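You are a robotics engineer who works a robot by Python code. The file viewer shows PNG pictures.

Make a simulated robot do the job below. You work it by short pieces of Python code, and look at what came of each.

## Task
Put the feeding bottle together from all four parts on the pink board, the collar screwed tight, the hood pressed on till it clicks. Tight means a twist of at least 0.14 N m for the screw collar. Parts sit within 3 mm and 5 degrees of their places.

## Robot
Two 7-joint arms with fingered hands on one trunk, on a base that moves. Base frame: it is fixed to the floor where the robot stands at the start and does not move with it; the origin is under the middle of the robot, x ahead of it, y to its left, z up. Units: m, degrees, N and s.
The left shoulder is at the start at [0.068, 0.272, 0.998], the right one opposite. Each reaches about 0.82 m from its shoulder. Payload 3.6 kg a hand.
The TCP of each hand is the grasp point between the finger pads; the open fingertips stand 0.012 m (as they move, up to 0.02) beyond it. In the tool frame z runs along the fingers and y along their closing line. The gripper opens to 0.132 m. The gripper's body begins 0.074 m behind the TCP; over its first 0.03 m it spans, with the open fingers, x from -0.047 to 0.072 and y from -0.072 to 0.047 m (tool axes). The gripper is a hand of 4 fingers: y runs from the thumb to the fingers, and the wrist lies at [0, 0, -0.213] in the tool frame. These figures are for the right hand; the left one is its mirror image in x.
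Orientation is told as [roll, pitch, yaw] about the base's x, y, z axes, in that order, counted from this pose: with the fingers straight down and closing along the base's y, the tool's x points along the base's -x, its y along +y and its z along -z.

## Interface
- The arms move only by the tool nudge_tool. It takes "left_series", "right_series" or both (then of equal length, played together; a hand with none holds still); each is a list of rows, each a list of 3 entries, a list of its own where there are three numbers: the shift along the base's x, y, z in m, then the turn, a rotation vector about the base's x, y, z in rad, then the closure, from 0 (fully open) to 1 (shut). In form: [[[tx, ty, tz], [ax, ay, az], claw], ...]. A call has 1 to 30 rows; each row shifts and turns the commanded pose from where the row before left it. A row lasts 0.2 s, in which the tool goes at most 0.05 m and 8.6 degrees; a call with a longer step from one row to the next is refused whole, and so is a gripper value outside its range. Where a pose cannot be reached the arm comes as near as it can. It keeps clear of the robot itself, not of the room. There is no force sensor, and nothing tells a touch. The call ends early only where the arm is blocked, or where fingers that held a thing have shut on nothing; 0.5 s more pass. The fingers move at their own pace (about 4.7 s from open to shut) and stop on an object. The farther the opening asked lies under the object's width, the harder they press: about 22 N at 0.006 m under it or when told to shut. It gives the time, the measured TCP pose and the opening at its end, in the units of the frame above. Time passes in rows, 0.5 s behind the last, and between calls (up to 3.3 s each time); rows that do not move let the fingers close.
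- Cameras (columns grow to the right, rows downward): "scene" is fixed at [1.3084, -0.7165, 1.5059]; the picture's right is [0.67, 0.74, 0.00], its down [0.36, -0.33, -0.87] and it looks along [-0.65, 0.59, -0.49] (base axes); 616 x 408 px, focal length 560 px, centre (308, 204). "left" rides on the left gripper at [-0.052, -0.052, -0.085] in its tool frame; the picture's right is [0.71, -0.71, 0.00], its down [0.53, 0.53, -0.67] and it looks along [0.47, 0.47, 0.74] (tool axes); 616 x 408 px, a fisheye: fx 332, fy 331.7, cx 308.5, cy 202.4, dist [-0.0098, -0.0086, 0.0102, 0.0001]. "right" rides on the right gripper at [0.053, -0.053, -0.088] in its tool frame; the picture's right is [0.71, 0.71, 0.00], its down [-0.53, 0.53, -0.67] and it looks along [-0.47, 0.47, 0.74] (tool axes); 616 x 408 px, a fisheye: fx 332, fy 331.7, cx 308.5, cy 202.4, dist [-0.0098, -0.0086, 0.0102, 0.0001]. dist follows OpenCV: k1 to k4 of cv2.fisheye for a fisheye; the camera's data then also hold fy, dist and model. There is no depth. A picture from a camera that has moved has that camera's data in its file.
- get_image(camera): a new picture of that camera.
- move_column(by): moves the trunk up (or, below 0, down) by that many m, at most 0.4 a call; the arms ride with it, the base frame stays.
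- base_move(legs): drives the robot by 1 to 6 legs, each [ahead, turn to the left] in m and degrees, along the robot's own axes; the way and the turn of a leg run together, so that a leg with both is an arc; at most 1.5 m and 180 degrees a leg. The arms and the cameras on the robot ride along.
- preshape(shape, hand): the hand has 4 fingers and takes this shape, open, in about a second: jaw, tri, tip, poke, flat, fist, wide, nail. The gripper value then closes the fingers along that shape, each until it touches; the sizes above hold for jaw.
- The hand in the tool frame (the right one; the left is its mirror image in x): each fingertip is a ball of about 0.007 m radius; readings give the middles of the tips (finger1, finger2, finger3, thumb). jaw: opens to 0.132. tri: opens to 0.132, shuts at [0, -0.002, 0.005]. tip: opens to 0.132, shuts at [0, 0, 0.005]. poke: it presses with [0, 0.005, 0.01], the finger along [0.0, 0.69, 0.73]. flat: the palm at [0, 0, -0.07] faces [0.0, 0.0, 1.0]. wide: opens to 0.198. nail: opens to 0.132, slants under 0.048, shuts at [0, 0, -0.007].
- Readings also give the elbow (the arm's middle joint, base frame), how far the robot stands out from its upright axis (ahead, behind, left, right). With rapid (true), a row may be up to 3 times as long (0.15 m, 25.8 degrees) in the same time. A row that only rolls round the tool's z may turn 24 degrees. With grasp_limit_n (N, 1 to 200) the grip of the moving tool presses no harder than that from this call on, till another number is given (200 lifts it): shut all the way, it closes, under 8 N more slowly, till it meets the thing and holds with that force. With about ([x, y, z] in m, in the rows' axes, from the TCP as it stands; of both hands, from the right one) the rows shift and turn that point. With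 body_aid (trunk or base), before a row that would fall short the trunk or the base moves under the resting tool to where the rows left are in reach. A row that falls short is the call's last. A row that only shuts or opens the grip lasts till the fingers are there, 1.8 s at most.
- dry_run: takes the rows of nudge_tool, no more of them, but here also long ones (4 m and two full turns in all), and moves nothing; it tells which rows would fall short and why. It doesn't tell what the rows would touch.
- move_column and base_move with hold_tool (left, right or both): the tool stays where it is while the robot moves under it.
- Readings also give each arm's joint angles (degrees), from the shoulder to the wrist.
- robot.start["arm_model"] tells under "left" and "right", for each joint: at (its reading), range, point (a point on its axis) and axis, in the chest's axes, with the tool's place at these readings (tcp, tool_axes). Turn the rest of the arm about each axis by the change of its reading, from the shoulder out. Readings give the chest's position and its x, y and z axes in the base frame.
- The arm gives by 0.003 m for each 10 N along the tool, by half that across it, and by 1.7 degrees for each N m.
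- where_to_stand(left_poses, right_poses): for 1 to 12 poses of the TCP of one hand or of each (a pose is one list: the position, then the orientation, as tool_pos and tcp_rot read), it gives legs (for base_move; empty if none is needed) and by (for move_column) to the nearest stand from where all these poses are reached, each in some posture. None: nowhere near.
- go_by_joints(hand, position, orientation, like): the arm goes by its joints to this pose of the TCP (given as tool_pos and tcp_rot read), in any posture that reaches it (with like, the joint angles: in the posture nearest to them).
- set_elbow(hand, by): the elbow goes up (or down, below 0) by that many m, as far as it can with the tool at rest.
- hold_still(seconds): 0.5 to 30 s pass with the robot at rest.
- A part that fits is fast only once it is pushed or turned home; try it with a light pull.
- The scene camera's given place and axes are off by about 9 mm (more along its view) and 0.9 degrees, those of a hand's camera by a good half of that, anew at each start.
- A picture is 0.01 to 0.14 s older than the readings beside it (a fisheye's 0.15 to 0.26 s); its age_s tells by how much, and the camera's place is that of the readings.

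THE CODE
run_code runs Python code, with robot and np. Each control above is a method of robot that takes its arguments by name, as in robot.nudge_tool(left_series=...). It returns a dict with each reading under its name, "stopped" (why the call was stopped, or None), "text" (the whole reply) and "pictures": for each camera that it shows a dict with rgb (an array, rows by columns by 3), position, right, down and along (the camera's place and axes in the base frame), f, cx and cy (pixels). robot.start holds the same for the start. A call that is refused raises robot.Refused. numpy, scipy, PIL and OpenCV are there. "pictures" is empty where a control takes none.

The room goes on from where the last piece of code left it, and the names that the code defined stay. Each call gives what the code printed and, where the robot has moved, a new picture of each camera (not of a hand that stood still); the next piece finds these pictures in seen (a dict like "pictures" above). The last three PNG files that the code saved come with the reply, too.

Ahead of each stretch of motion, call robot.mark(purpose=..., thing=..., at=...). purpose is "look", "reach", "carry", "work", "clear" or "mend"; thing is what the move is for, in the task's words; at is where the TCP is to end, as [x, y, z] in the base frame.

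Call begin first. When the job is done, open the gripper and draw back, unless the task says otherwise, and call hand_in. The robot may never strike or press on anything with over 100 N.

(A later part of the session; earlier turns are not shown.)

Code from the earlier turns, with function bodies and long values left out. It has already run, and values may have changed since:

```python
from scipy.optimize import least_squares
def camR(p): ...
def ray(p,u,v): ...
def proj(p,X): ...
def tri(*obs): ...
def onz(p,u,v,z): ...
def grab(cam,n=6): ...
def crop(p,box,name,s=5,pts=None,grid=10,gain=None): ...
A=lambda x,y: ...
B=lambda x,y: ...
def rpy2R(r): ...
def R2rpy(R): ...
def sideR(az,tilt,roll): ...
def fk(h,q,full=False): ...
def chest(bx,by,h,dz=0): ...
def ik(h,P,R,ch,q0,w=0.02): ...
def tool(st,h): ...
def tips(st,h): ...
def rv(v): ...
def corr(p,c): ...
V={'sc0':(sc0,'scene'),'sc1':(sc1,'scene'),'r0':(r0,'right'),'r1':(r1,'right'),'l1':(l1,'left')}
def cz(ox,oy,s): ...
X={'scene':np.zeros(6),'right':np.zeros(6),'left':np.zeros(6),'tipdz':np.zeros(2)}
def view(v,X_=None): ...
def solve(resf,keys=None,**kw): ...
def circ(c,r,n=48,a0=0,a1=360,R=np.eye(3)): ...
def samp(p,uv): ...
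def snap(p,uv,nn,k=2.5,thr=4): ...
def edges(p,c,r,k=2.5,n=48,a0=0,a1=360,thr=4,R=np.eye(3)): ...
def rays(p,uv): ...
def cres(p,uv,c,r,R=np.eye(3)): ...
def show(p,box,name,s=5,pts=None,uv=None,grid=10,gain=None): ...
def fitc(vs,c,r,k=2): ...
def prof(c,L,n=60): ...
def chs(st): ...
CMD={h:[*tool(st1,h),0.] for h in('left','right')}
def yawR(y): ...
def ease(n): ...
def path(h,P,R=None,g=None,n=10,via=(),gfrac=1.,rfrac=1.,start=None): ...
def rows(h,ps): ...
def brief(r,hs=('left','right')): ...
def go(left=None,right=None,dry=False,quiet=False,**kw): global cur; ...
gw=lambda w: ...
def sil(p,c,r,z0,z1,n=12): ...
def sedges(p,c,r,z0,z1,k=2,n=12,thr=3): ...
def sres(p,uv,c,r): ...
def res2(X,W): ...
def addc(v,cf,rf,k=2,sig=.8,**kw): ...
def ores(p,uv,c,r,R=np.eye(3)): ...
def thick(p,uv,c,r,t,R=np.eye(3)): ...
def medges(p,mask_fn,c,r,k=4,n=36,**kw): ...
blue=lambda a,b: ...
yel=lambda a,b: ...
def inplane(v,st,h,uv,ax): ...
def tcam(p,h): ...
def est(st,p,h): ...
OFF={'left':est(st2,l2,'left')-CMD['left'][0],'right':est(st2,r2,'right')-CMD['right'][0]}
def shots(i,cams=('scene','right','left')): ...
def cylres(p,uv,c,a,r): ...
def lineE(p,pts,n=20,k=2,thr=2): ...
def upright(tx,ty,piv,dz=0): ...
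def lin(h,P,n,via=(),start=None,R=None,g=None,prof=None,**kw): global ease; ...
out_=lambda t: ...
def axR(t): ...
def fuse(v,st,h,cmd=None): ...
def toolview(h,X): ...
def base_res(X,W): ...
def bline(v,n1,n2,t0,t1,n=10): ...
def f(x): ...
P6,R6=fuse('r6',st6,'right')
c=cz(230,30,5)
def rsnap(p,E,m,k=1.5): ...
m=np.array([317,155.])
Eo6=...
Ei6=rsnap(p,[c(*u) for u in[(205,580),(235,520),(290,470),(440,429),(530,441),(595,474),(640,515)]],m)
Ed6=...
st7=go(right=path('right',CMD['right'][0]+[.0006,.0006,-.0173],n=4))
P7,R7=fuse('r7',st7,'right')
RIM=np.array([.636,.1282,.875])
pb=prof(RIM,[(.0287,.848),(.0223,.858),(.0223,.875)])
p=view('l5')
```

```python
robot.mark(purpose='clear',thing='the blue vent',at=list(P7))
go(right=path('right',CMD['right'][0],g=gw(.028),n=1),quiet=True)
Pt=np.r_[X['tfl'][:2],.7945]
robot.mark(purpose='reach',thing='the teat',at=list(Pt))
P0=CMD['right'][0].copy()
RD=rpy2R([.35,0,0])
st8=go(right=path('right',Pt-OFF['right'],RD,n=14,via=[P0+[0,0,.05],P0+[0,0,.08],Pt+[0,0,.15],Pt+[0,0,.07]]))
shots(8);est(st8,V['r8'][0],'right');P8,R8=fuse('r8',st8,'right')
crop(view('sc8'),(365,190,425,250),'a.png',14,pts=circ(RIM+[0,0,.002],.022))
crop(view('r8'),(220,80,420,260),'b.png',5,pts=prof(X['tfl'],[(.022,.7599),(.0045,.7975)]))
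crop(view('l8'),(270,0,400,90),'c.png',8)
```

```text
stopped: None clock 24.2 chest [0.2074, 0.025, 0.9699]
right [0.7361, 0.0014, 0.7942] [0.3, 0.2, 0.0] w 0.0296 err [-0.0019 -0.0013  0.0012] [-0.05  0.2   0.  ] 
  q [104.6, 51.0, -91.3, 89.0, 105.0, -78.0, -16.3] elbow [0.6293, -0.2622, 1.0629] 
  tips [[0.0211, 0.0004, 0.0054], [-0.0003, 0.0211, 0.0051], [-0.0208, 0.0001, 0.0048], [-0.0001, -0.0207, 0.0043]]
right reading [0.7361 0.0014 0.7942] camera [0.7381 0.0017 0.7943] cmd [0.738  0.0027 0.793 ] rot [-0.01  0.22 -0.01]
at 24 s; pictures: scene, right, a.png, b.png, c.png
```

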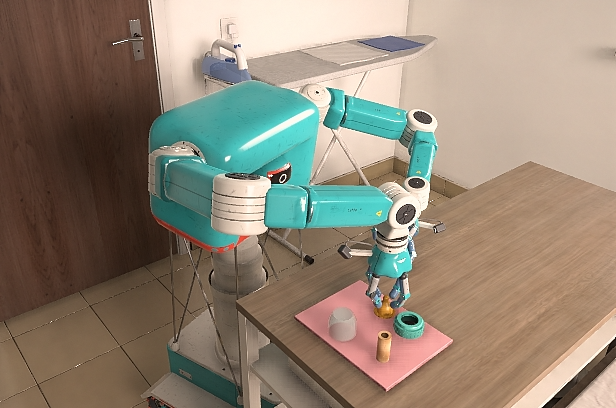

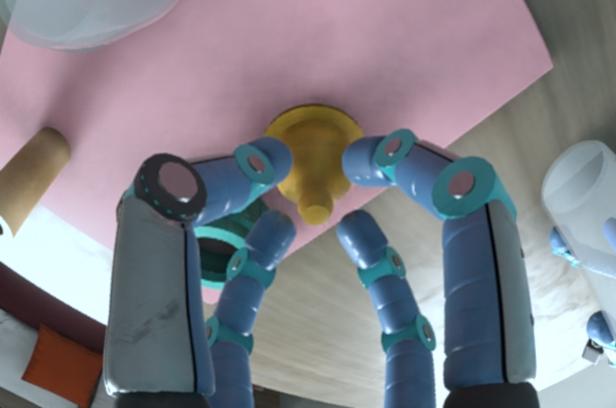

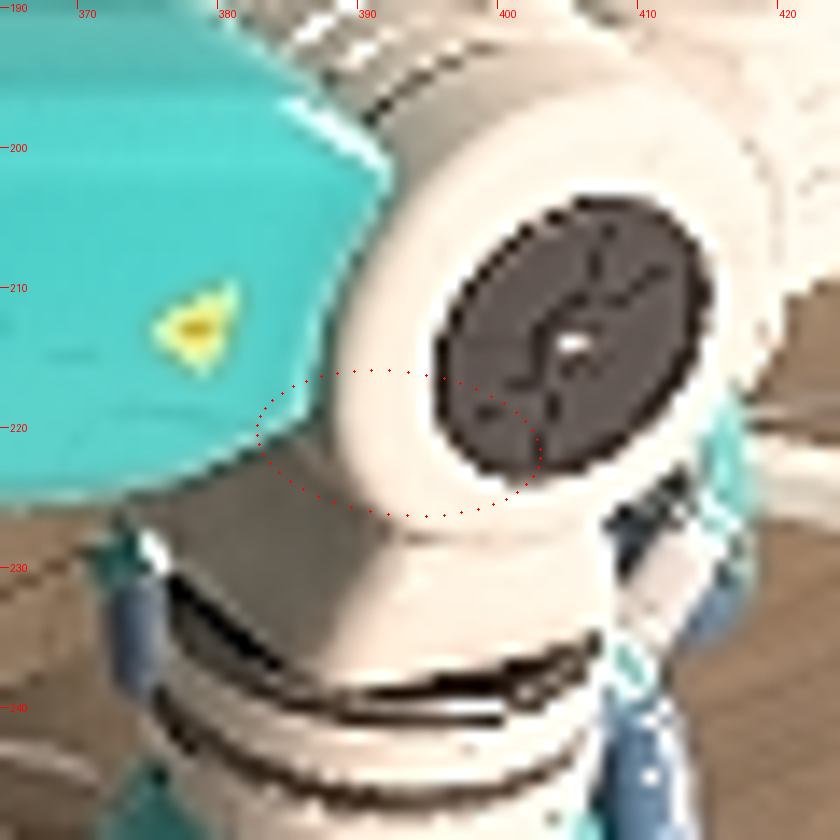

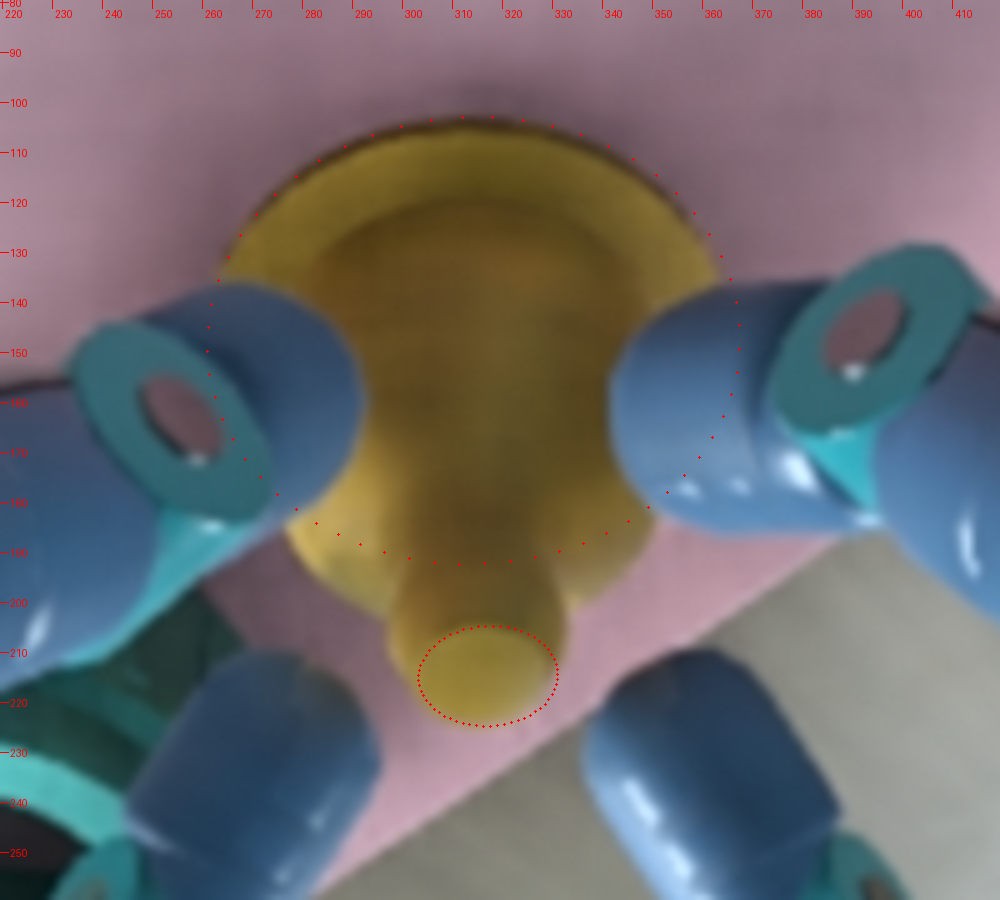

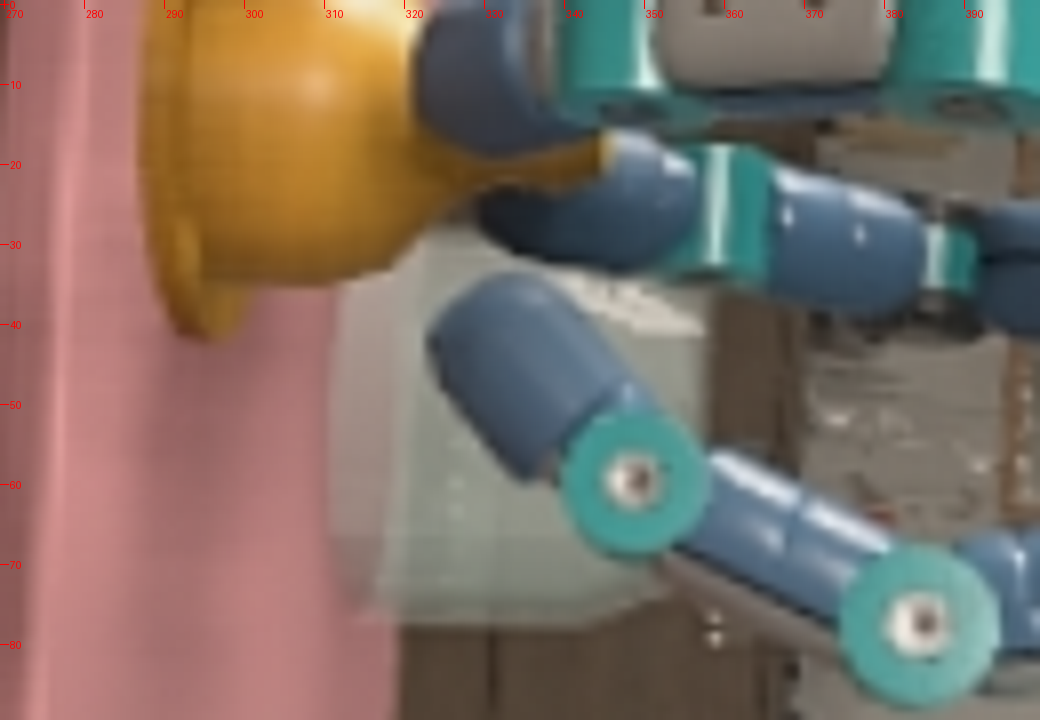

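```python
r=go(right=path('right',CMD['right'][0],g=1,n=1),grasp_limit_n=8)
shots('8b',('right',))
if 0.006<r['right_width']<0.016:
    Pa=np.r_[RIM[:2],.946]
    robot.mark(purpose='carry',thing='the teat, onto the vent on the bottle',at=[*RIM[:2],.915])
    P0=CMD['right'][0].copy()
    st9=go(right=path('right',Pa-OFF['right'],RD,n=14,via=[P0+[0,0,.1],P0+[0,0,.18],Pa+[0,0,.035]]))
    shots(9);est(st9,V['r9'][0],'right');P9,R9=fuse('r9',st9,'right')
    crop(view('sc9'),(365,180,425,245),'a.png',14,pts=circ(RIM+[0,0,.002],.022))
    crop(view('r9'),(230,40,400,240),'b.png',5,pts=np.r_[circ(RIM+[0,0,.002],.022),circ(P9-[0,0,.0345],.022)])
    crop(view('l9'),(490,130,616,310),'c.png',5)
```

```text
stopped: None clock 26.1 chest [0.2074, 0.0249, 0.9699]
right [0.7361, 0.0015, 0.7946] [0.3, 0.2, 0.0] w 0.0064 err [-0.0019 -0.0012  0.0016] [-0.05  0.2   0.  ] 
  q [104.6, 51.0, -91.3, 89.0, 105.1, -78.0, -16.3] elbow [0.6304, -0.265, 1.0627] 
  tips [[0.0085, 0.0, 0.0055], [0.0008, 0.0122, 0.0052], [-0.0102, 0.0005, 0.0057], [0.0002, -0.0072, 0.0051]]
stopped: None clock 29.4 chest [0.2074, 0.025, 0.9702]
right [0.6363, 0.128, 0.946] [0.3, 0.1, -0.1] w 0.0069 err [-0.0006 -0.0007  0.0015] [-0.05  0.1  -0.1 ] 
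  q [123.2, 34.8, -84.0, 79.5, 118.5, -90.9, -3.2] elbow [0.5926, -0.1589, 1.1422] 
  tips [[0.0085, 0.0, 0.0055], [0.0008, 0.0122, 0.0052], [-0.0102, 0.0005, 0.0057], [0.0002, -0.0072, 0.0051]]
right reading [0.6363 0.128  0.946 ] camera [0.6361 0.1283 0.9459] cmd [0.6369 0.1287 0.9445] rot [-0.07  0.1  -0.06]
at 29 s; pictures: scene, right, a.png, b.png, c.png
```

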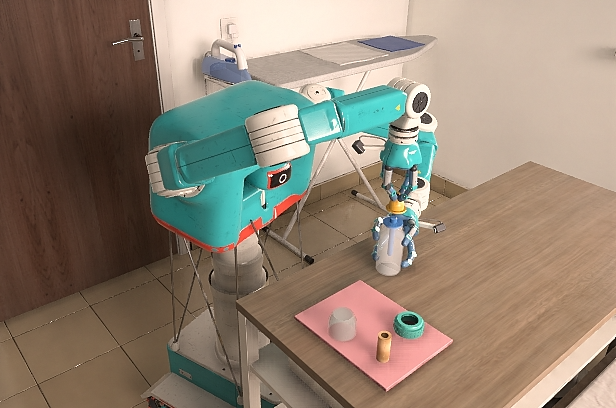

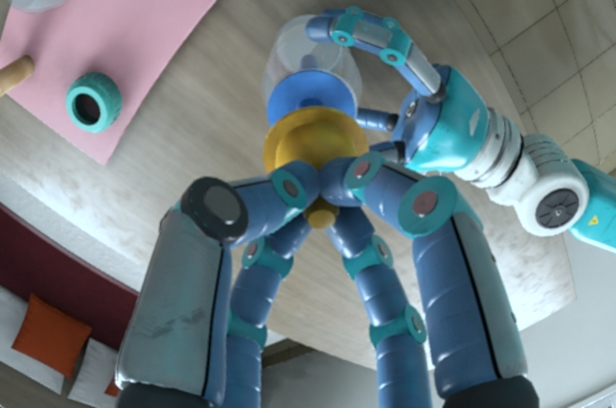

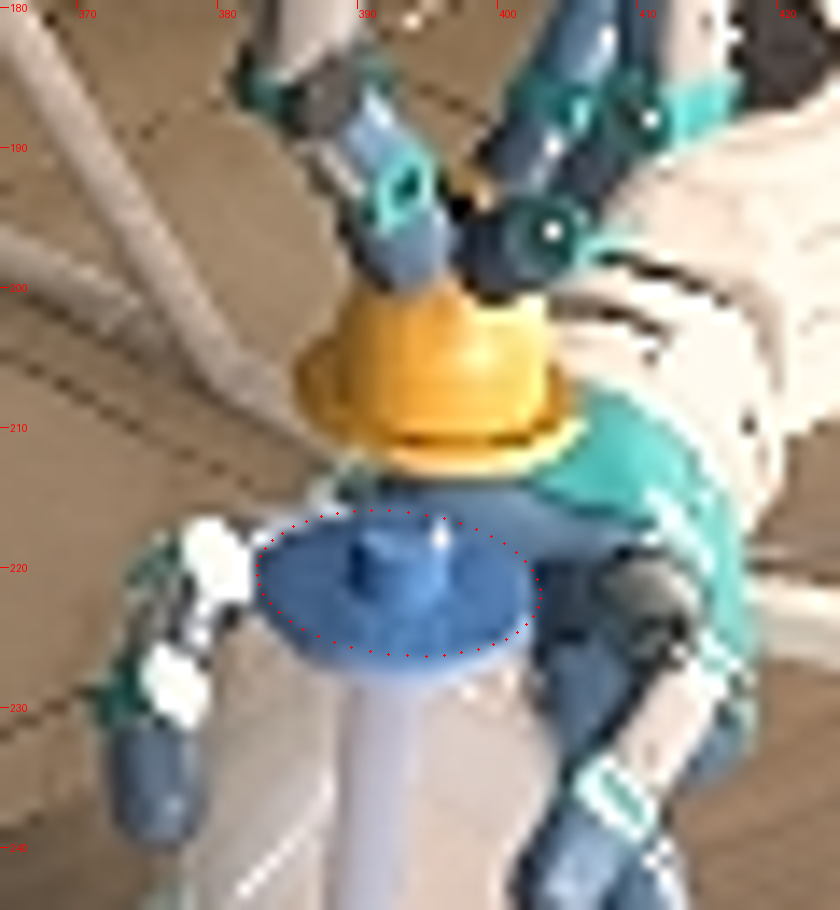

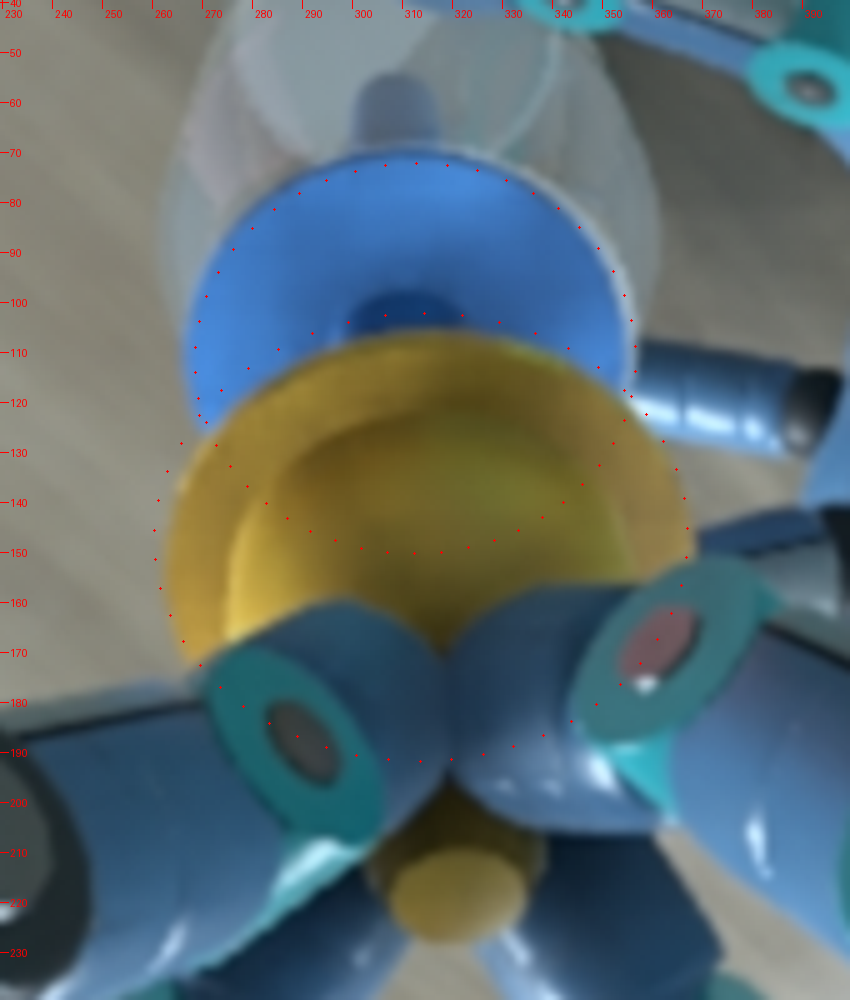

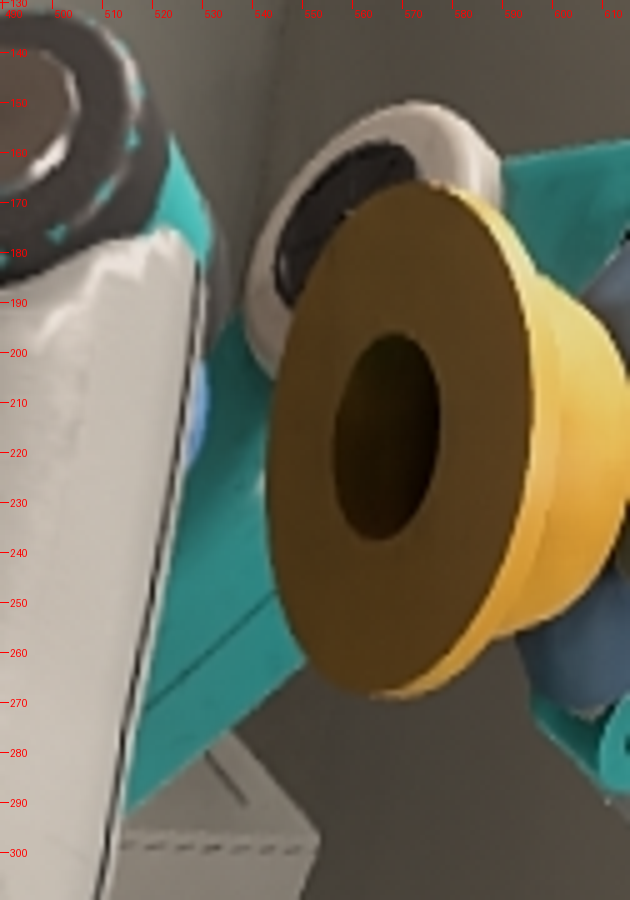

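```python
p=view('r9');c=cz(230,40,5);q=view('sc9')
Ev=rsnap(p,[c(*u) for u in[(190,405),(184,340),(200,270),(235,215),(300,168),(350,153),(460,151),(530,177),(585,228),(615,285),(627,345),(625,385)]],np.array([311,110.]))
Ef=rsnap(p,[c(*u) for u in[(177,650),(163,570),(172,505),(195,450),(260,382),(320,347),(500,334),(570,358),(650,425),(680,475),(693,520)]],np.array([315,150.]))
En=rsnap(p,[c(*u) for u in[(390,895),(458,848),(527,895),(455,946),(410,862),(505,860)]],np.array(c(458,897)),1)
def fitxy(p,E,z,r,t=0,x0=None,fixr=False):
    s=least_squares(lambda x:np.r_[thick(p,E,[x[0],x[1],z],x[2],t),(x[2]-r)*(1e5 if fixr else 1)],[*(RIM[:2] if x0 is None else x0[:2]),r],loss='soft_l1',f_scale=.4,x_scale=1e-3);return s.x,s.fun.round(1)
print('vent',*fitxy(p,Ev,.877,.022,.002))
print('teat',*fitxy(p,Ef,P9[2]-.0347,.022,.003))
print('nip',*fitxy(p,En,P9[2]+.003,.0045))
V['l9']=(dict(V['l5'][0],rgb=V['l9'][0]['rgb']),'left');pl_=view('l9');d=cz(490,130,5)
Eh=rsnap(pl_,[d(*u) for u in[(395,333),(440,420),(378,541),(333,450),(350,368),(425,500),(428,355),(345,515)]],np.array(d(387,437)))
Eb=rsnap(pl_,[d(*u) for u in[(420,182),(534,400),(375,695),(266,480),(300,300),(495,600),(510,262),(295,640)]],np.array(d(400,437)))
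s=least_squares(lambda x:np.r_[cres(pl_,Eh,x[:3]/1e3,x[5]/1e3,axR(x[3:5])),cres(pl_,Eb,x[:3]/1e3,.0218,axR(x[3:5]))],[636,129,908,0,0,9.]);print(s.x,s.fun.round(1))
print('scene vent',proj(q,[*fitxy(p,Ev,.877,.022,.002)[0][:2],.877]),'teat',proj(q,[*fitxy(p,Ef,P9[2]-.0347,.022,.003)[0][:2],.91]),P9)
```

```text
vent [0.6362 0.1269 0.022 ] [-0.   0.2 -0.8 -0.3  0.9  0.1  0.   0.1 -0.4 -0.4  0.1  0.3  0. ]
teat [0.6378 0.1311 0.0223] [ 0.1 -0.1 -0.1  0.7 -0.4 -0.1  0.1  0.3 -0.2  0.2 -0.2  0. ]
nip [0.6365 0.1309 0.0044] [ 0.  -0.2  0.2 -0.2  0.2 -0.1 -0. ]
[636.0187 131.0077 909.8753   0.7037   0.7479   8.7705] [ 0.  -0.3  0.  -0.  -0.1 -0.2  0.1  0.3  0.2 -0.3 -0.6 -0.2 -0.3  0.9 -0.1  0.4]
scene vent [[392.6407 221.3078]] teat [[395.8837 207.904 ]] [0.6361 0.1282 0.946 ]
at 29 s; pictures: none, as the robot has not moved
```

```python
P0=CMD['right'][0].copy();dd=np.array([-.0012,-.0032,0])
st10=go(right=path('right',P0+dd+[0,0,-.034],n=7,via=[P0+dd+[0,0,-.002],P0+dd+[0,0,-.008]]))
shots(10,('scene','right'));est(st10,V['r10'][0],'right');P10,R10=fuse('r10',st10,'right',False)
crop(view('sc10'),(365,190,425,245),'a.png',14,pts=circ(RIM+[0,0,.005],.022))
show(view('r10'),(230,40,400,240),'b.png',5,pts=np.r_[circ(RIM,.0224)],uv=np.r_[Ef,En])
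```

```text
stopped: None clock 31.3 chest [0.207, 0.0248, 0.9703]
right [0.6355, 0.1246, 0.9135] [0.6, 0.1, 0.0] w 0.0067 err [-0.0002 -0.0009  0.003 ] [ 0.25  0.1  -0.  ] 
  q [120.2, 35.5, -84.7, 83.8, 115.9, -87.4, -1.2] elbow [0.6018, -0.1676, 1.1249] 
  tips [[0.0085, 0.0, 0.0055], [0.0008, 0.0122, 0.0052], [-0.0102, 0.0005, 0.0057], [0.0002, -0.0072, 0.0051]]
right reading [0.6355 0.1246 0.9135] camera [0.6371 0.1249 0.9149] cmd [0.6357 0.1255 0.9105] rot [ 0.22  0.09 -0.03]
at 31 s; pictures: scene, right, a.png, b.png
```

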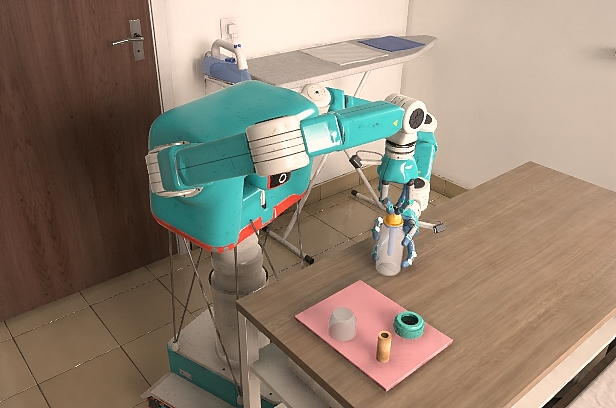

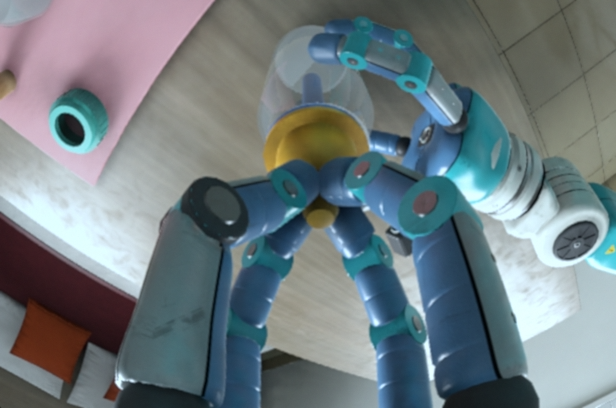

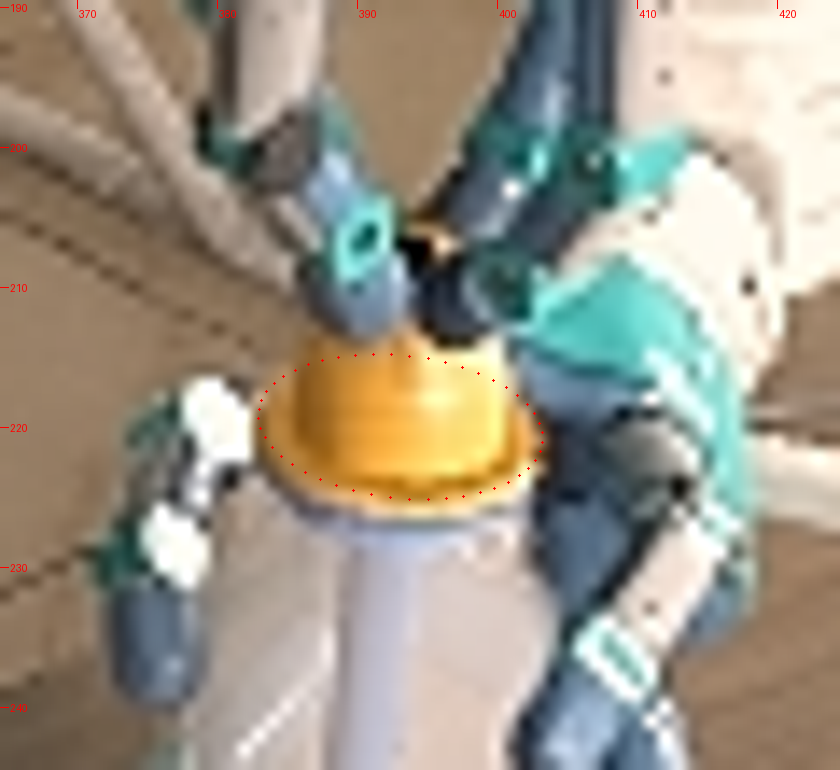

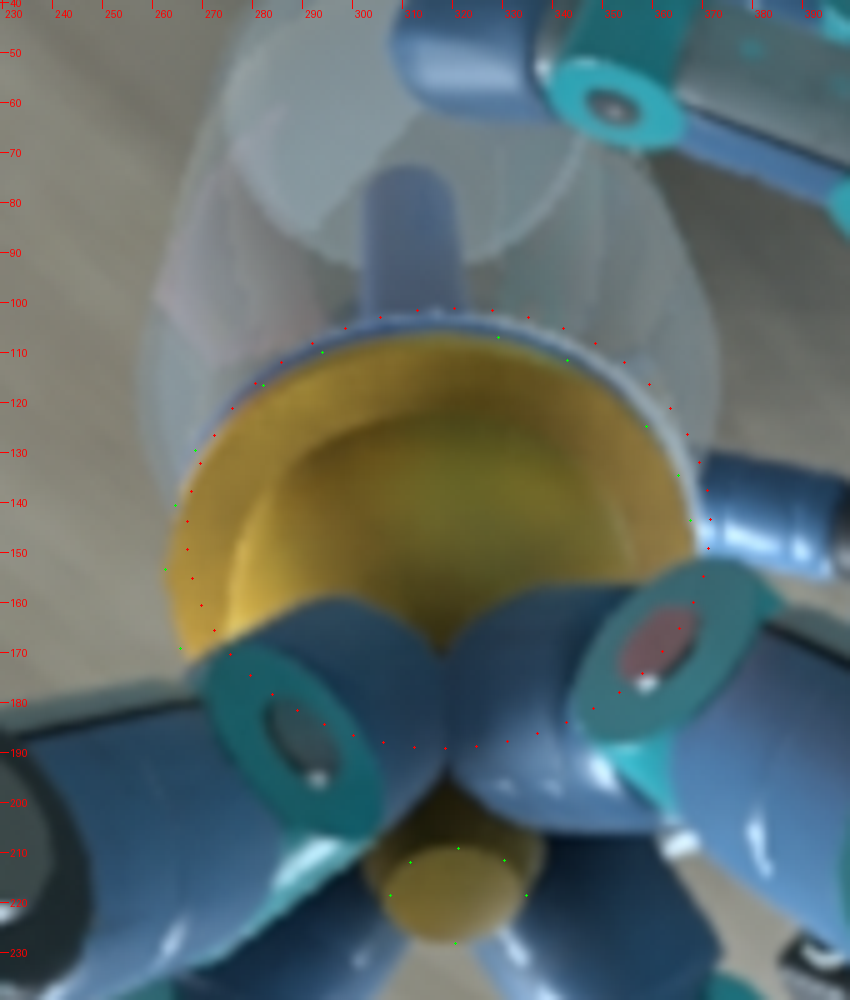

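```python
K1,e1=tri((view('r5'),*cz(220,0,5)(773,200)),(view('r9'),*cz(230,40,5)(808,90)),(view('r6'),416,89),(view('r7'),430,101))
D1,e2=tri((view('r5'),*cz(220,0,5)(572,125)),(view('r10'),*cz(230,40,5)(612,104)),(view('r6'),*cz(230,30,5)(622,171)),(view('r7'),*cz(230,30,5)(657,220)))
print(K1,e1,np.linalg.norm(K1[:2]-RIM[:2]),D1,e2,np.linalg.norm(D1[:2]-RIM[:2]))
PLt,RLt=V['l5'][0]['tool'];print(RLt.T@(K1-PLt),RLt.T@(D1-PLt),RLt)
for nm,Kp,rad in(('kn',K1,.0088),('di',D1,.0075)):
    k=RLt.T@(Kp-PLt);pts=np.array([[s*k[0],k[1]+rad*np.cos(a),k[2]+rad*np.sin(a)] for a in np.linspace(0,6.28,30) for s in(1,0,-1)])@RLt.T+PLt
    rz=np.c_[np.linalg.norm(pts[:,:2]-RIM[:2],axis=1),pts[:,2]]
    print(nm,rz.min(0),rz.max(0))
    for rt in(.033,.040):
        print('  ',rt,[round(min(np.linalg.norm(rz-[rt+.0085*t,z+.0145*t],axis=1).min() for t in(0,.5,1))-.0075,4) for z in(.867,.869,.871,.873,.877)])
for y in(160,120,90,0,-90,-150):
    print(y,*ik('right',np.array([.802,0,.773]),yawR(y),chs(st10),np.r_[104,45,-90,70,105,-78,-28-y]),*ik('right',np.array([.636,.128,.88]),yawR(y),chs(st10),np.r_[118,35,-85,85,113,-85,-y]))
```

```text
[0.5888 0.1405 0.8573] [0.0003, 0.0005, 0.0007, 0.001] 0.048768463834441576 [0.6025 0.1168 0.8495] [0.0006, 0.0007, 0.0006, 0.0005] 0.03541530120834963
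[ 0.0585 -0.0092 -0.0374] [ 0.055  -0.009  -0.0093] [[-0.5923 -0.6904  0.4154]
 [-0.4185 -0.177  -0.8908]
 [ 0.6886 -0.7014 -0.1841]]
kn [0.0303 0.7703] [0.0723 0.8637]
   0.033 [np.float64(0.0023), np.float64(0.0034), np.float64(0.0047), np.float64(0.0061), np.float64(0.0094)]
   0.04 [np.float64(-0.0028), np.float64(-0.0011), np.float64(0.0007), np.float64(0.0026), np.float64(0.0065)]
di [0.0049 0.7683] [0.0522 0.8549]
   0.033 [np.float64(0.0048), np.float64(0.0068), np.float64(0.0088), np.float64(0.0107), np.float64(0.0147)]
   0.04 [np.float64(0.0073), np.float64(0.0091), np.float64(0.0109), np.float64(0.0127), np.float64(0.0164)]
160 [  95.   47.  -80.   82.   90.  -82. -172.] 0.0177 9.3 [ 0.64 -0.26  1.01] [ 112.   33.  -78.   85.  107.  -90. -158.] 0.0 0.0 [ 0.62 -0.16  1.08]
120 [  96.   44.  -82.   69.   98.  -84. -149.] 0.0 0.0 [ 0.64 -0.24  1.01] [ 115.   34.  -83.   85.  111.  -87. -119.] 0.0 0.0 [ 0.61 -0.16  1.1 ]
90 [  97.   44.  -84.   69.  100.  -83. -119.] 0.0 0.0 [ 0.64 -0.24  1.02] [116.  34. -84.  85. 112. -86. -90.] 0.0 0.0 [ 0.61 -0.16  1.1 ]
0 [ 98.  44. -85.  69. 100. -82. -29.] 0.0 0.0 [ 0.64 -0.24  1.02] [116.  34. -85.  85. 112. -86.   0.] 0.0 0.0 [ 0.61 -0.16  1.1 ]
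-90 [ 98.  44. -85.  69. 100. -82.  61.] 0.0 0.0 [ 0.64 -0.24  1.02] [117.  34. -85.  85. 112. -85.  90.] 0.0 0.0 [ 0.61 -0.16  1.11]
-150 [ 98.  44. -87.  69. 101. -81. 121.] 0.0 0.0 [ 0.64 -0.24  1.02] [121.  34. -92.  85. 117. -81. 148.] 0.0 0.0 [ 0.6  -0.16  1.13]
at 31 s; pictures: none, as the robot has not moved
```

```python
robot.mark(purpose='clear',thing='the teat',at=list(P10))
go(right=path('right',CMD['right'][0],g=gw(.024),n=1),quiet=True)
Pc=np.r_[X['ctop'][:2]+[.0003,0],.7757]
robot.mark(purpose='reach',thing='the screw collar',at=list(Pc))
P0=CMD['right'][0].copy()
TB=rv(np.radians([.15,-.1,0]))
st11=go(right=path('right',Pc-OFF['right'],TB@yawR(80),g=gw(.072),n=15,gfrac=.75,via=[P0+[0,0,.05],P0+[0,0,.07],Pc+[0,0,.17],Pc+[0,0,.08]]))
shots(11,('scene','right'));est(st11,V['r11'][0],'right');P11,R11=fuse('r11',st11,'right')
crop(view('r11'),(190,80,440,290),'b.png',4,pts=np.r_[prof(X['ctop'],[(.028,.7565),(.028,.773),(.0165,.7815)]),tips(st11,'right')])
```

```text
stopped: None clock 36.3 chest [0.2071, 0.0255, 0.9686]
right [0.8025, 0.0007, 0.7729] [-0.2, -0.6, 79.9] w 0.0704 err [-0.001   0.0003 -0.0013] [ 0.41 -0.2  -0.1 ] 
  q [97.1, 44.7, -83.6, 70.1, 99.5, -83.0, -108.5] elbow [0.6366, -0.2386, 1.0182] 
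  tips [[0.0412, 0.0, 0.0055], [0.0, 0.042, 0.0057], [-0.0417, 0.0001, 0.0059], [0.0001, -0.0422, 0.0064]]
right reading [0.8025 0.0007 0.7729] camera [0.8033 0.0006 0.7745] cmd [0.8035 0.0004 0.7742] rot [ 0.35 -0.22 -0.1 ]
at 36 s; pictures: scene, right, b.png
```

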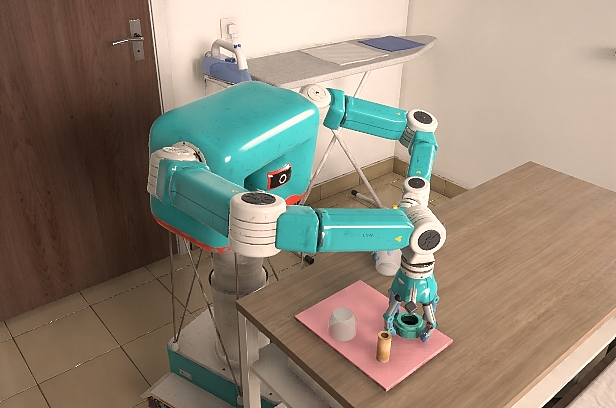

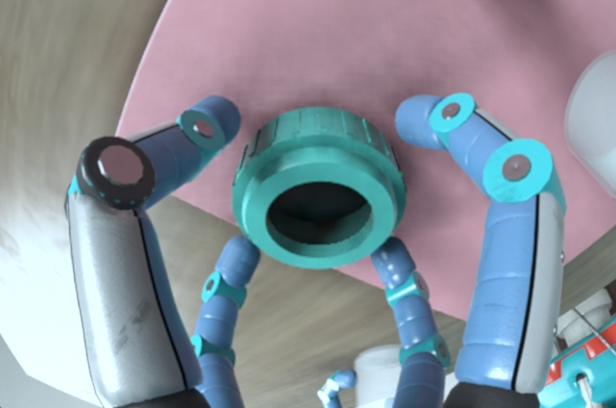

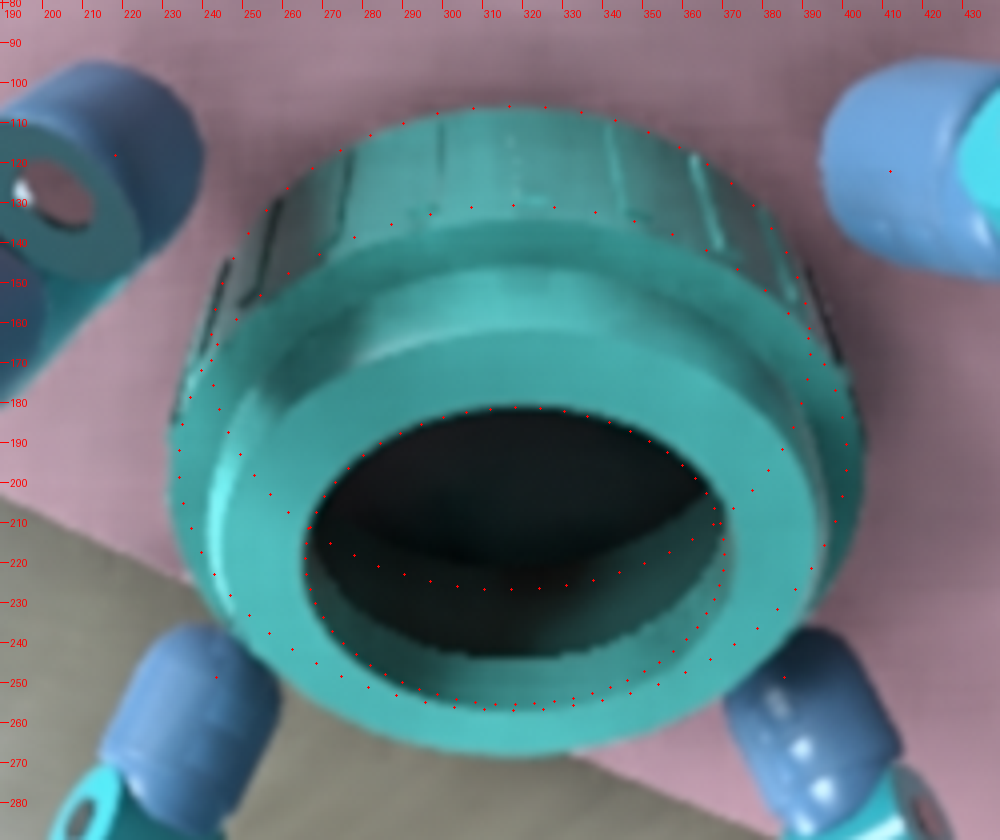

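```python
P11,R11=fuse('r11',st11,'right',False);p=view('r11');c=cz(190,80,4)
m=np.array(c(520,558))
Eh=rsnap(p,[c(*u) for u in[(305,560),(520,405),(733,555),(520,711),(365,455),(680,455),(370,665),(670,665)]],m,2.5)
Et=rsnap(p,[c(*u) for u in[(222,550),(520,327),(520,758),(380,352),(650,350),(280,430),(765,430),(330,700),(700,712),(815,545)]],m,2.5)
Ek=rsnap(p,[c(*u) for u in[(168,470),(866,460),(520,219),(350,256),(700,256),(185,560),(845,560)]],m,2)
Eb=rsnap(p,[c(*u) for u in[(520,107),(420,120),(620,120),(330,158),(700,153)]],m,2)
Ei=rsnap(p,[c(*u) for u in[(520,657),(430,645),(610,645),(350,600)]],m,2)
s=least_squares(lambda x:np.r_[cres(p,Eh,x[:3],x[3]),cres(p,Et,x[:3],x[4]),cres(p,Ek,[x[0],x[1],x[5]],x[6]),cres(p,Eb,[x[0],x[1],.7565],x[6]),cres(p,Ei,[x[0],x[1],x[7]],x[3])],[.802,0,.7815,.0165,.023,.774,.028,.777],x_scale=1e-3,loss='soft_l1');print(s.x,s.fun.round(1),P11)
COL=s.x
```

```text
[0.8018 0.0004 0.7806 0.0171 0.0235 0.7746 0.0287 0.7746] [-0.   0.1  0.2  0.1  0.2  0.3 -0.2 -0.7 -0.2 -0.3 -0.5  0.2 -0.8  1.3 -0.7  1.8  0.1  0.2 -0.   0.1  0.1  0.1 -0.2 -0.5  0.4  0.  -0.3  0.1  0.   0.2  0.6
 -0.2  0.1 -0.8] [0.8029 0.0006 0.7737]
at 36 s; pictures: none, as the robot has not moved
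```

```python
r=go(right=path('right',CMD['right'][0]+[-.001,0,.0012],g=1,n=1),grasp_limit_n=8)
if r['right_width']>.058: r=go(right=path('right',CMD['right'][0],g=1,n=1))
shots('11b',('right',))
if 0.048<r['right_width']<0.059:
    Pa=np.r_[RIM[:2],.932]
    robot.mark(purpose='carry',thing='the screw collar, over the teat onto the bottle',at=[*RIM[:2],.886])
    P0=CMD['right'][0].copy()
    pr=path('right',Pa-OFF['right'],TB@yawR(160),n=16,via=[P0+[0,0,.11],P0+[0,0,.22],Pa+[0,0,.08],Pa+[0,0,.05]])
    print([(round(np.linalg.norm(q[0][:2]-RIM[:2]),3),round(q[0][2],3)) for q in pr])
    st12=go(right=pr)
    shots(12);est(st12,V['r12'][0],'right');P12,R12=fuse('r12',st12,'right',False)
    crop(view('sc12'),(365,180,425,245),'a.png',14,pts=circ(RIM+[0,0,.005],.022))
    show(view('r12'),(190,40,440,290),'b.png',4,pts=np.r_[circ(RIM+[0,0,.005],.022)],uv=np.r_[Eh,Eb])
    crop(view('l12'),(490,110,616,320),'c.png',5)
```

```text
stopped: None clock 37.0 chest [0.2071, 0.0254, 0.9686]
right [0.8011, 0.0001, 0.7756] [-0.1, -0.5, 79.8] w 0.0536 err [-0.0014 -0.0003  0.0002] [ 0.32 -0.09 -0.2 ] 
  q [97.3, 44.8, -83.6, 70.3, 99.5, -83.1, -108.2] elbow [0.6383, -0.2404, 1.0193] 
  tips [[0.0346, -0.0007, 0.0059], [0.0001, 0.0349, 0.0051], [-0.0342, -0.0005, 0.0063], [0.0007, -0.0342, 0.0065]]
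[(np.float64(0.21), np.float64(0.787)), (np.float64(0.21), np.float64(0.803)), (np.float64(0.209), np.float64(0.823)), (np.float64(0.206), np.float64(0.847)), (np.float64(0.2), np.float64(0.874)), (np.float64(0.188), np.float64(0.901)), (np.float64(0.171), np.float64(0.926)), (np.float64(0.149), np.float64(0.948)), (np.float64(0.122), np.float64(0.965)), (np.float64(0.094), np.float64(0.976)), (np.float64(0.065), np.float64(0.982)), (np.float64(0.038), np.float64(0.982)), (np.float64(0.015), np.float64(0.974)), (np.float64(0.003), np.float64(0.958)), (np.float64(0.001), np.float64(0.942)), (np.float64(0.001), np.float64(0.931))]
stopped: None clock 40.7 chest [0.2069, 0.0254, 0.969]
right [0.6364, 0.1285, 0.9317] [0.0, -0.2, 159.7] w 0.0516 err [-0.0005 -0.0002  0.0012] [-0.08  0.29 -0.3 ] 
  q [113.4, 32.9, -70.7, 81.0, 107.6, -98.5, -158.5] elbow [0.6113, -0.1581, 1.0921] 
  tips [[0.033, -0.0005, 0.0049], [-0.0002, 0.0334, 0.0053], [-0.0319, -0.0008, 0.0046], [-0.0001, -0.0316, 0.0047]]
right reading [0.6364 0.1285 0.9317] camera [0.6365 0.1269 0.9307] cmd [0.6369 0.1287 0.9305] rot [ 0.02  0.32 -0.15]
at 41 s; pictures: scene, right, a.png, b.png, c.png
```

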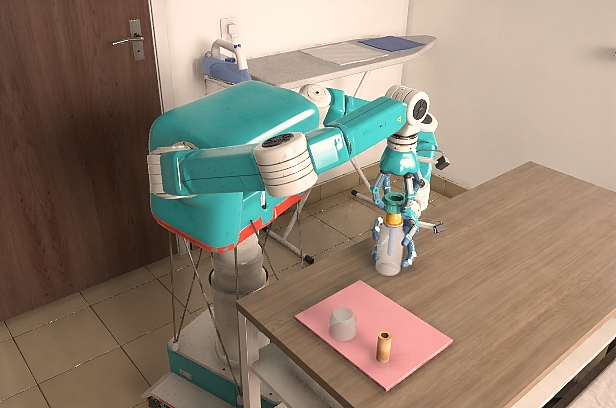

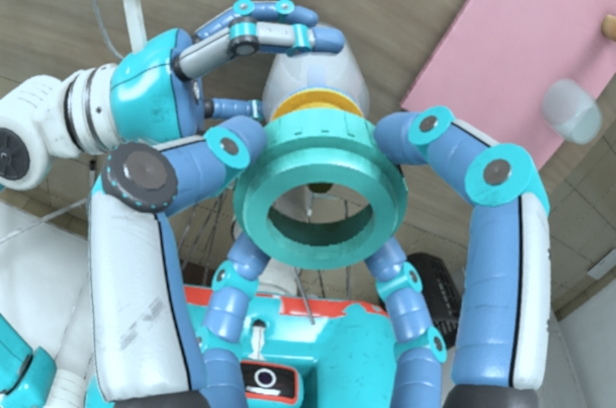

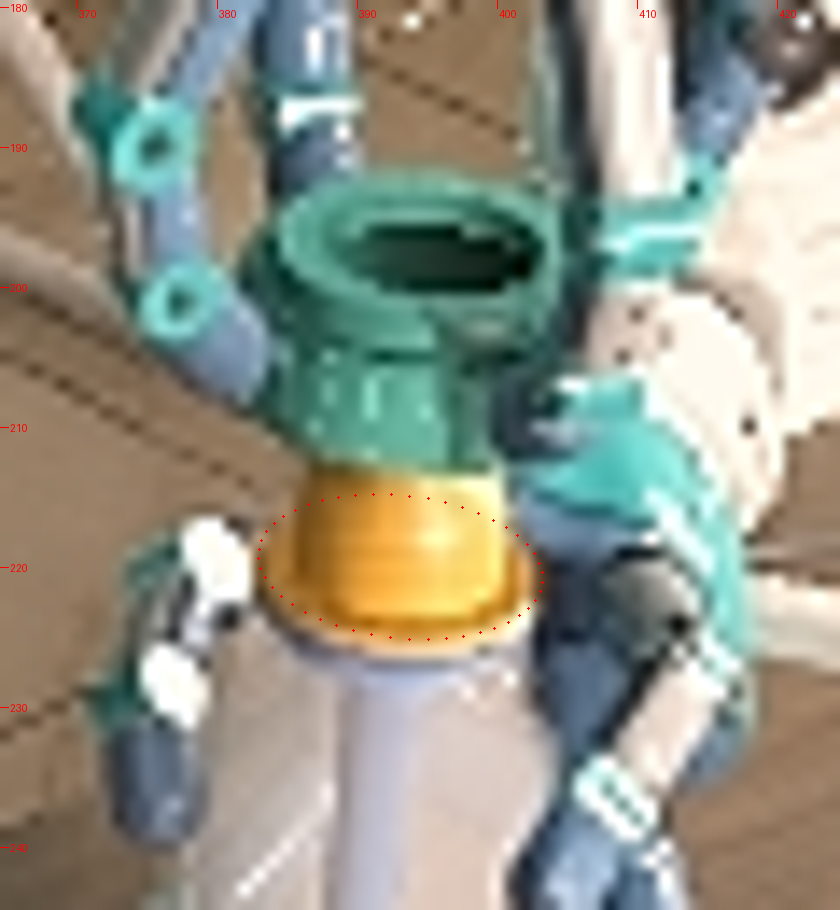

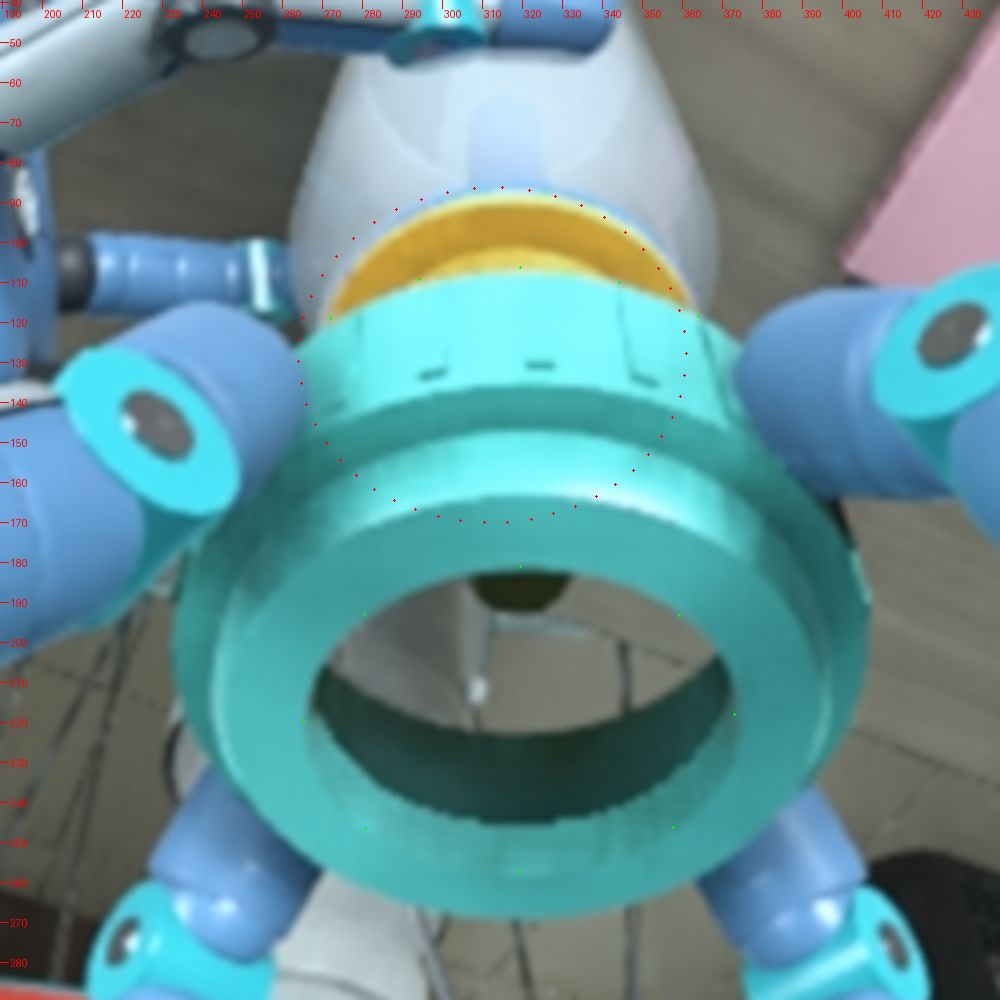

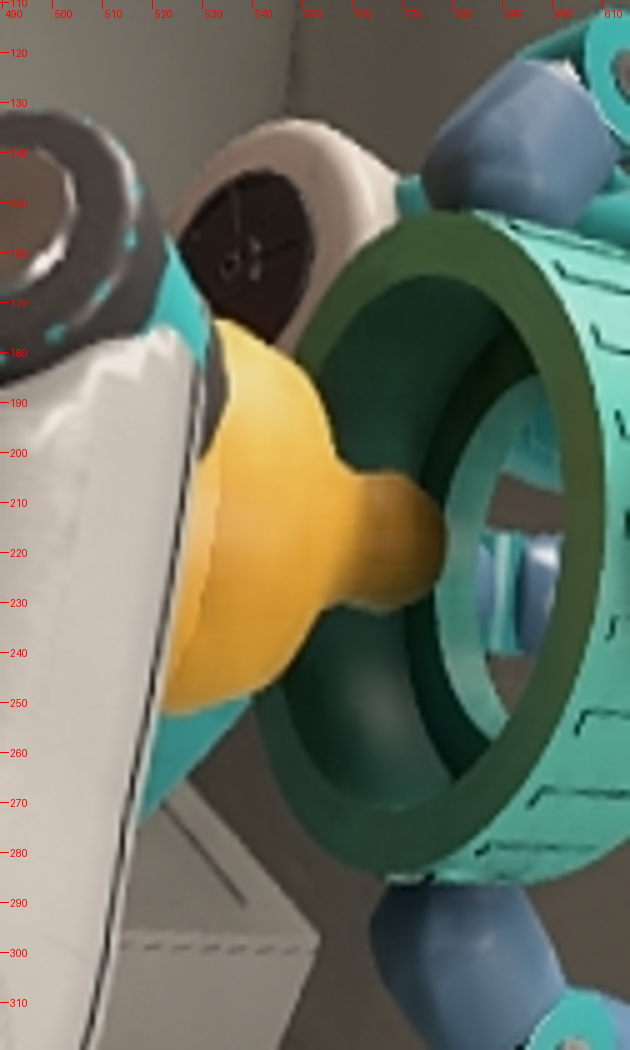

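```python
p=view('r12');c=cz(190,40,4)
def colfit(v,guess=None,pr=True):
    p=view(v);P,R=V[v][0]['tool'];x=np.r_[(P+R@CREL)*1e3,0,0] if guess is None else guess
    az=np.degrees(np.arctan2(*(p['position']-P)[1::-1]))
    L=[(0,.0171,0,360),(0,.0235,0,360),(-.006,.0287,az-35,az+35),(-.0241,.0287,az-30,az+30),(-.006,.0171,az+130,az+230)]
    for k in(4,2,1.5):
        Rr=axR(x[3:]);E=[edges(p,x[:3]/1e3+dz*Rr[:,2],r,k,n=30 if a1-a0>300 else 10,a0=a0,a1=a1,thr=3,R=Rr) for dz,r,a0,a1 in L]
        def f(x):
            Rr=axR(x[3:]);return np.r_[np.concatenate([cres(p,e,x[:3]/1e3+l[0]*Rr[:,2],l[1],Rr) for e,l in zip(E,L) if len(e)]),x[3:]*.2]
        s=least_squares(f,x,loss='cauchy',f_scale=.5);x=s.x
    if pr: print('collar top',x.round(2),'in tool',R.T@(x[:3]/1e3-P),'res',np.median(abs(s.fun)).round(2))
    return x
CREL=R11.T@(COL[:3]-P11)
colfit('r11');x12=colfit('r12');CREL=R12.T@(x12[:3]/1e3-P12)
Ef=rsnap(p,[c(*u) for u in[(335,300),(375,245),(430,208),(515,189),(600,208),(650,245),(688,297)]],np.array(c(512,380)),1)
print('teat flange',*fitxy(p,Ef,.880,.022,.003,fixr=True),*fitxy(p,Ef,.880,.022,.003))
Es=np.r_[lineE(p,[c(338,80),c(305,160),c(292,215)],8),lineE(p,[c(650,30),c(695,130),c(712,190)],8)]
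s=least_squares(lambda x:sres(p,Es,x/1e3,.0287),RIM[:2]*1e3);print('body',s.x,s.fun.round(1))
print('nipple',*fitxy(p,np.array([c(522,613),c(485,598),c(560,596)]),.9178,.0045,fixr=True))
V['l12']=(dict(V['l5'][0],rgb=V['l12'][0]['rgb']),'left');pl_=view('l12');d=cz(490,110,5);m=np.array(d(430,540))
Eo_=rsnap(pl_,[d(*u) for u in[(450,211),(350,275),(300,355),(605,490),(570,310),(560,710),(390,876),(280,790),(480,833)]],m)
Ei_=rsnap(pl_,[d(*u) for u in[(435,274),(350,325),(566,490),(535,350),(520,690),(385,811),(300,740)]],m)
s=least_squares(lambda x:np.r_[cres(pl_,Ei_,x[:3]/1e3,x[5]/1e3,axR(x[3:5])),cres(pl_,Eo_,x[:3]/1e3,.0285,axR(x[3:5]))],[636,129,912,0,0,23.]);print('left: collar bottom',s.x,s.fun.round(1))
En_=np.array([d(385,471),d(378,610)]);Ed_=np.array([d(218,319),d(175,715)])
for y in(.127,.129):
    s=least_squares(lambda x:np.r_[sres(pl_,En_,[x[0]/1e3,y],x[1]/1e3),sres(pl_,Ed_,[x[0]/1e3,y],x[2]/1e3)],[636,6,16.]);print('left: teat',y,s.x,s.fun.round(1))
```

```text
collar top [801.97   0.23 780.83  -0.19  -0.23] in tool [ 0.0005  0.0008 -0.0071] res 0.18
collar top [636.67 126.47 938.77  -0.2    0.33] in tool [ 0.0006  0.0011 -0.0076] res 0.12
teat flange [0.6355 0.1254 0.022 ] [-0.5 -0.3  0.1  0.6  0.4 -0.5 -0.7 -0. ] [0.6362 0.1258 0.0213] [ 0.1 -0.2 -0.2  0.2  0.2 -0.3  0.1 -0. ]
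body [635.8328 126.1002] [-0.2 -0.1 -0.1 -0.   0.1  0.   0.1  0.  -0. ]
nipple [0.637  0.1262 0.0045] [ 0.4 -0.2 -0.2 -0. ]
left: collar bottom [635.4782 130.0584 912.8653  -0.5164   1.3923  23.1924] [-0.1  0.8  0.3 -0.4 -0.  -0.3  0.   0.4 -0.9 -0.2 -0.1 -0.2  0.4  0.1  0.2 -0. ]
left: teat 0.127 [634.527    6.0677  16.5916] [ 0. -0. -0.  0.]
left: teat 0.129 [635.0703   5.9706  16.326 ] [ 0. -0. -0.  0.]
at 41 s; pictures: none, as the robot has not moved
```

```python
P0=CMD['right'][0].copy();dd=np.array([-.0005,-.0004,0])
st13=go(right=path('right',P0+dd+[0,0,-.040],n=7,via=[P0+dd+[0,0,-.004]]))
def look(i,st,full=True):
    shots(i);v='r%s'%i;est(st,V[v][0],'right');P,R=fuse(v,st,'right',False);x=colfit(v)
    V['l%s'%i]=(dict(V['l5'][0],rgb=V['l%s'%i][0]['rgb']),'left')
    print('left',st['left_tool_pos'],st['left_tcp_rot'],st['left_width'])
    crop(view('sc%s'%i),(360,190,430,280),'a.png',9,pts=circ(RIM+[0,0,-.013],.0287))
    show(view(v),(170,30,470,390),'b.png',3,uv=np.r_[Eh,Eb],grid=20)
    crop(view('l%s'%i),(190,60,616,350),'c.png',3,grid=20)
    return x
x13=look(13,st13)
```

```text
stopped: None clock 42.7 chest [0.207, 0.0254, 0.9688]
right [0.6352, 0.1276, 0.8917] [0.0, -0.2, 159.6] w 0.0516 err [-0.0012 -0.0007  0.0012] [-0.08  0.29 -0.4 ] 
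  q [110.5, 33.0, -73.3, 84.5, 105.6, -94.2, -157.0] elbow [0.6202, -0.1603, 1.0751] 
  tips [[0.033, -0.0005, 0.0049], [-0.0002, 0.0334, 0.0053], [-0.0319, -0.0008, 0.0046], [-0.0001, -0.0316, 0.0047]]
right reading [0.6352 0.1276 0.8917] camera [0.6353 0.1278 0.8908] cmd [0.6364 0.1283 0.8905] rot [ 0.02  0.29 -0.3 ]
collar top [635.34 126.35 898.64   0.2    0.36] in tool [ 0.0005  0.0012 -0.0074] res 0.2
left [0.6325, 0.1302, 0.8034] [-75.1, 43.3, 35.5] 0.0756
at 43 s; pictures: scene, right, a.png, b.png, c.png
```

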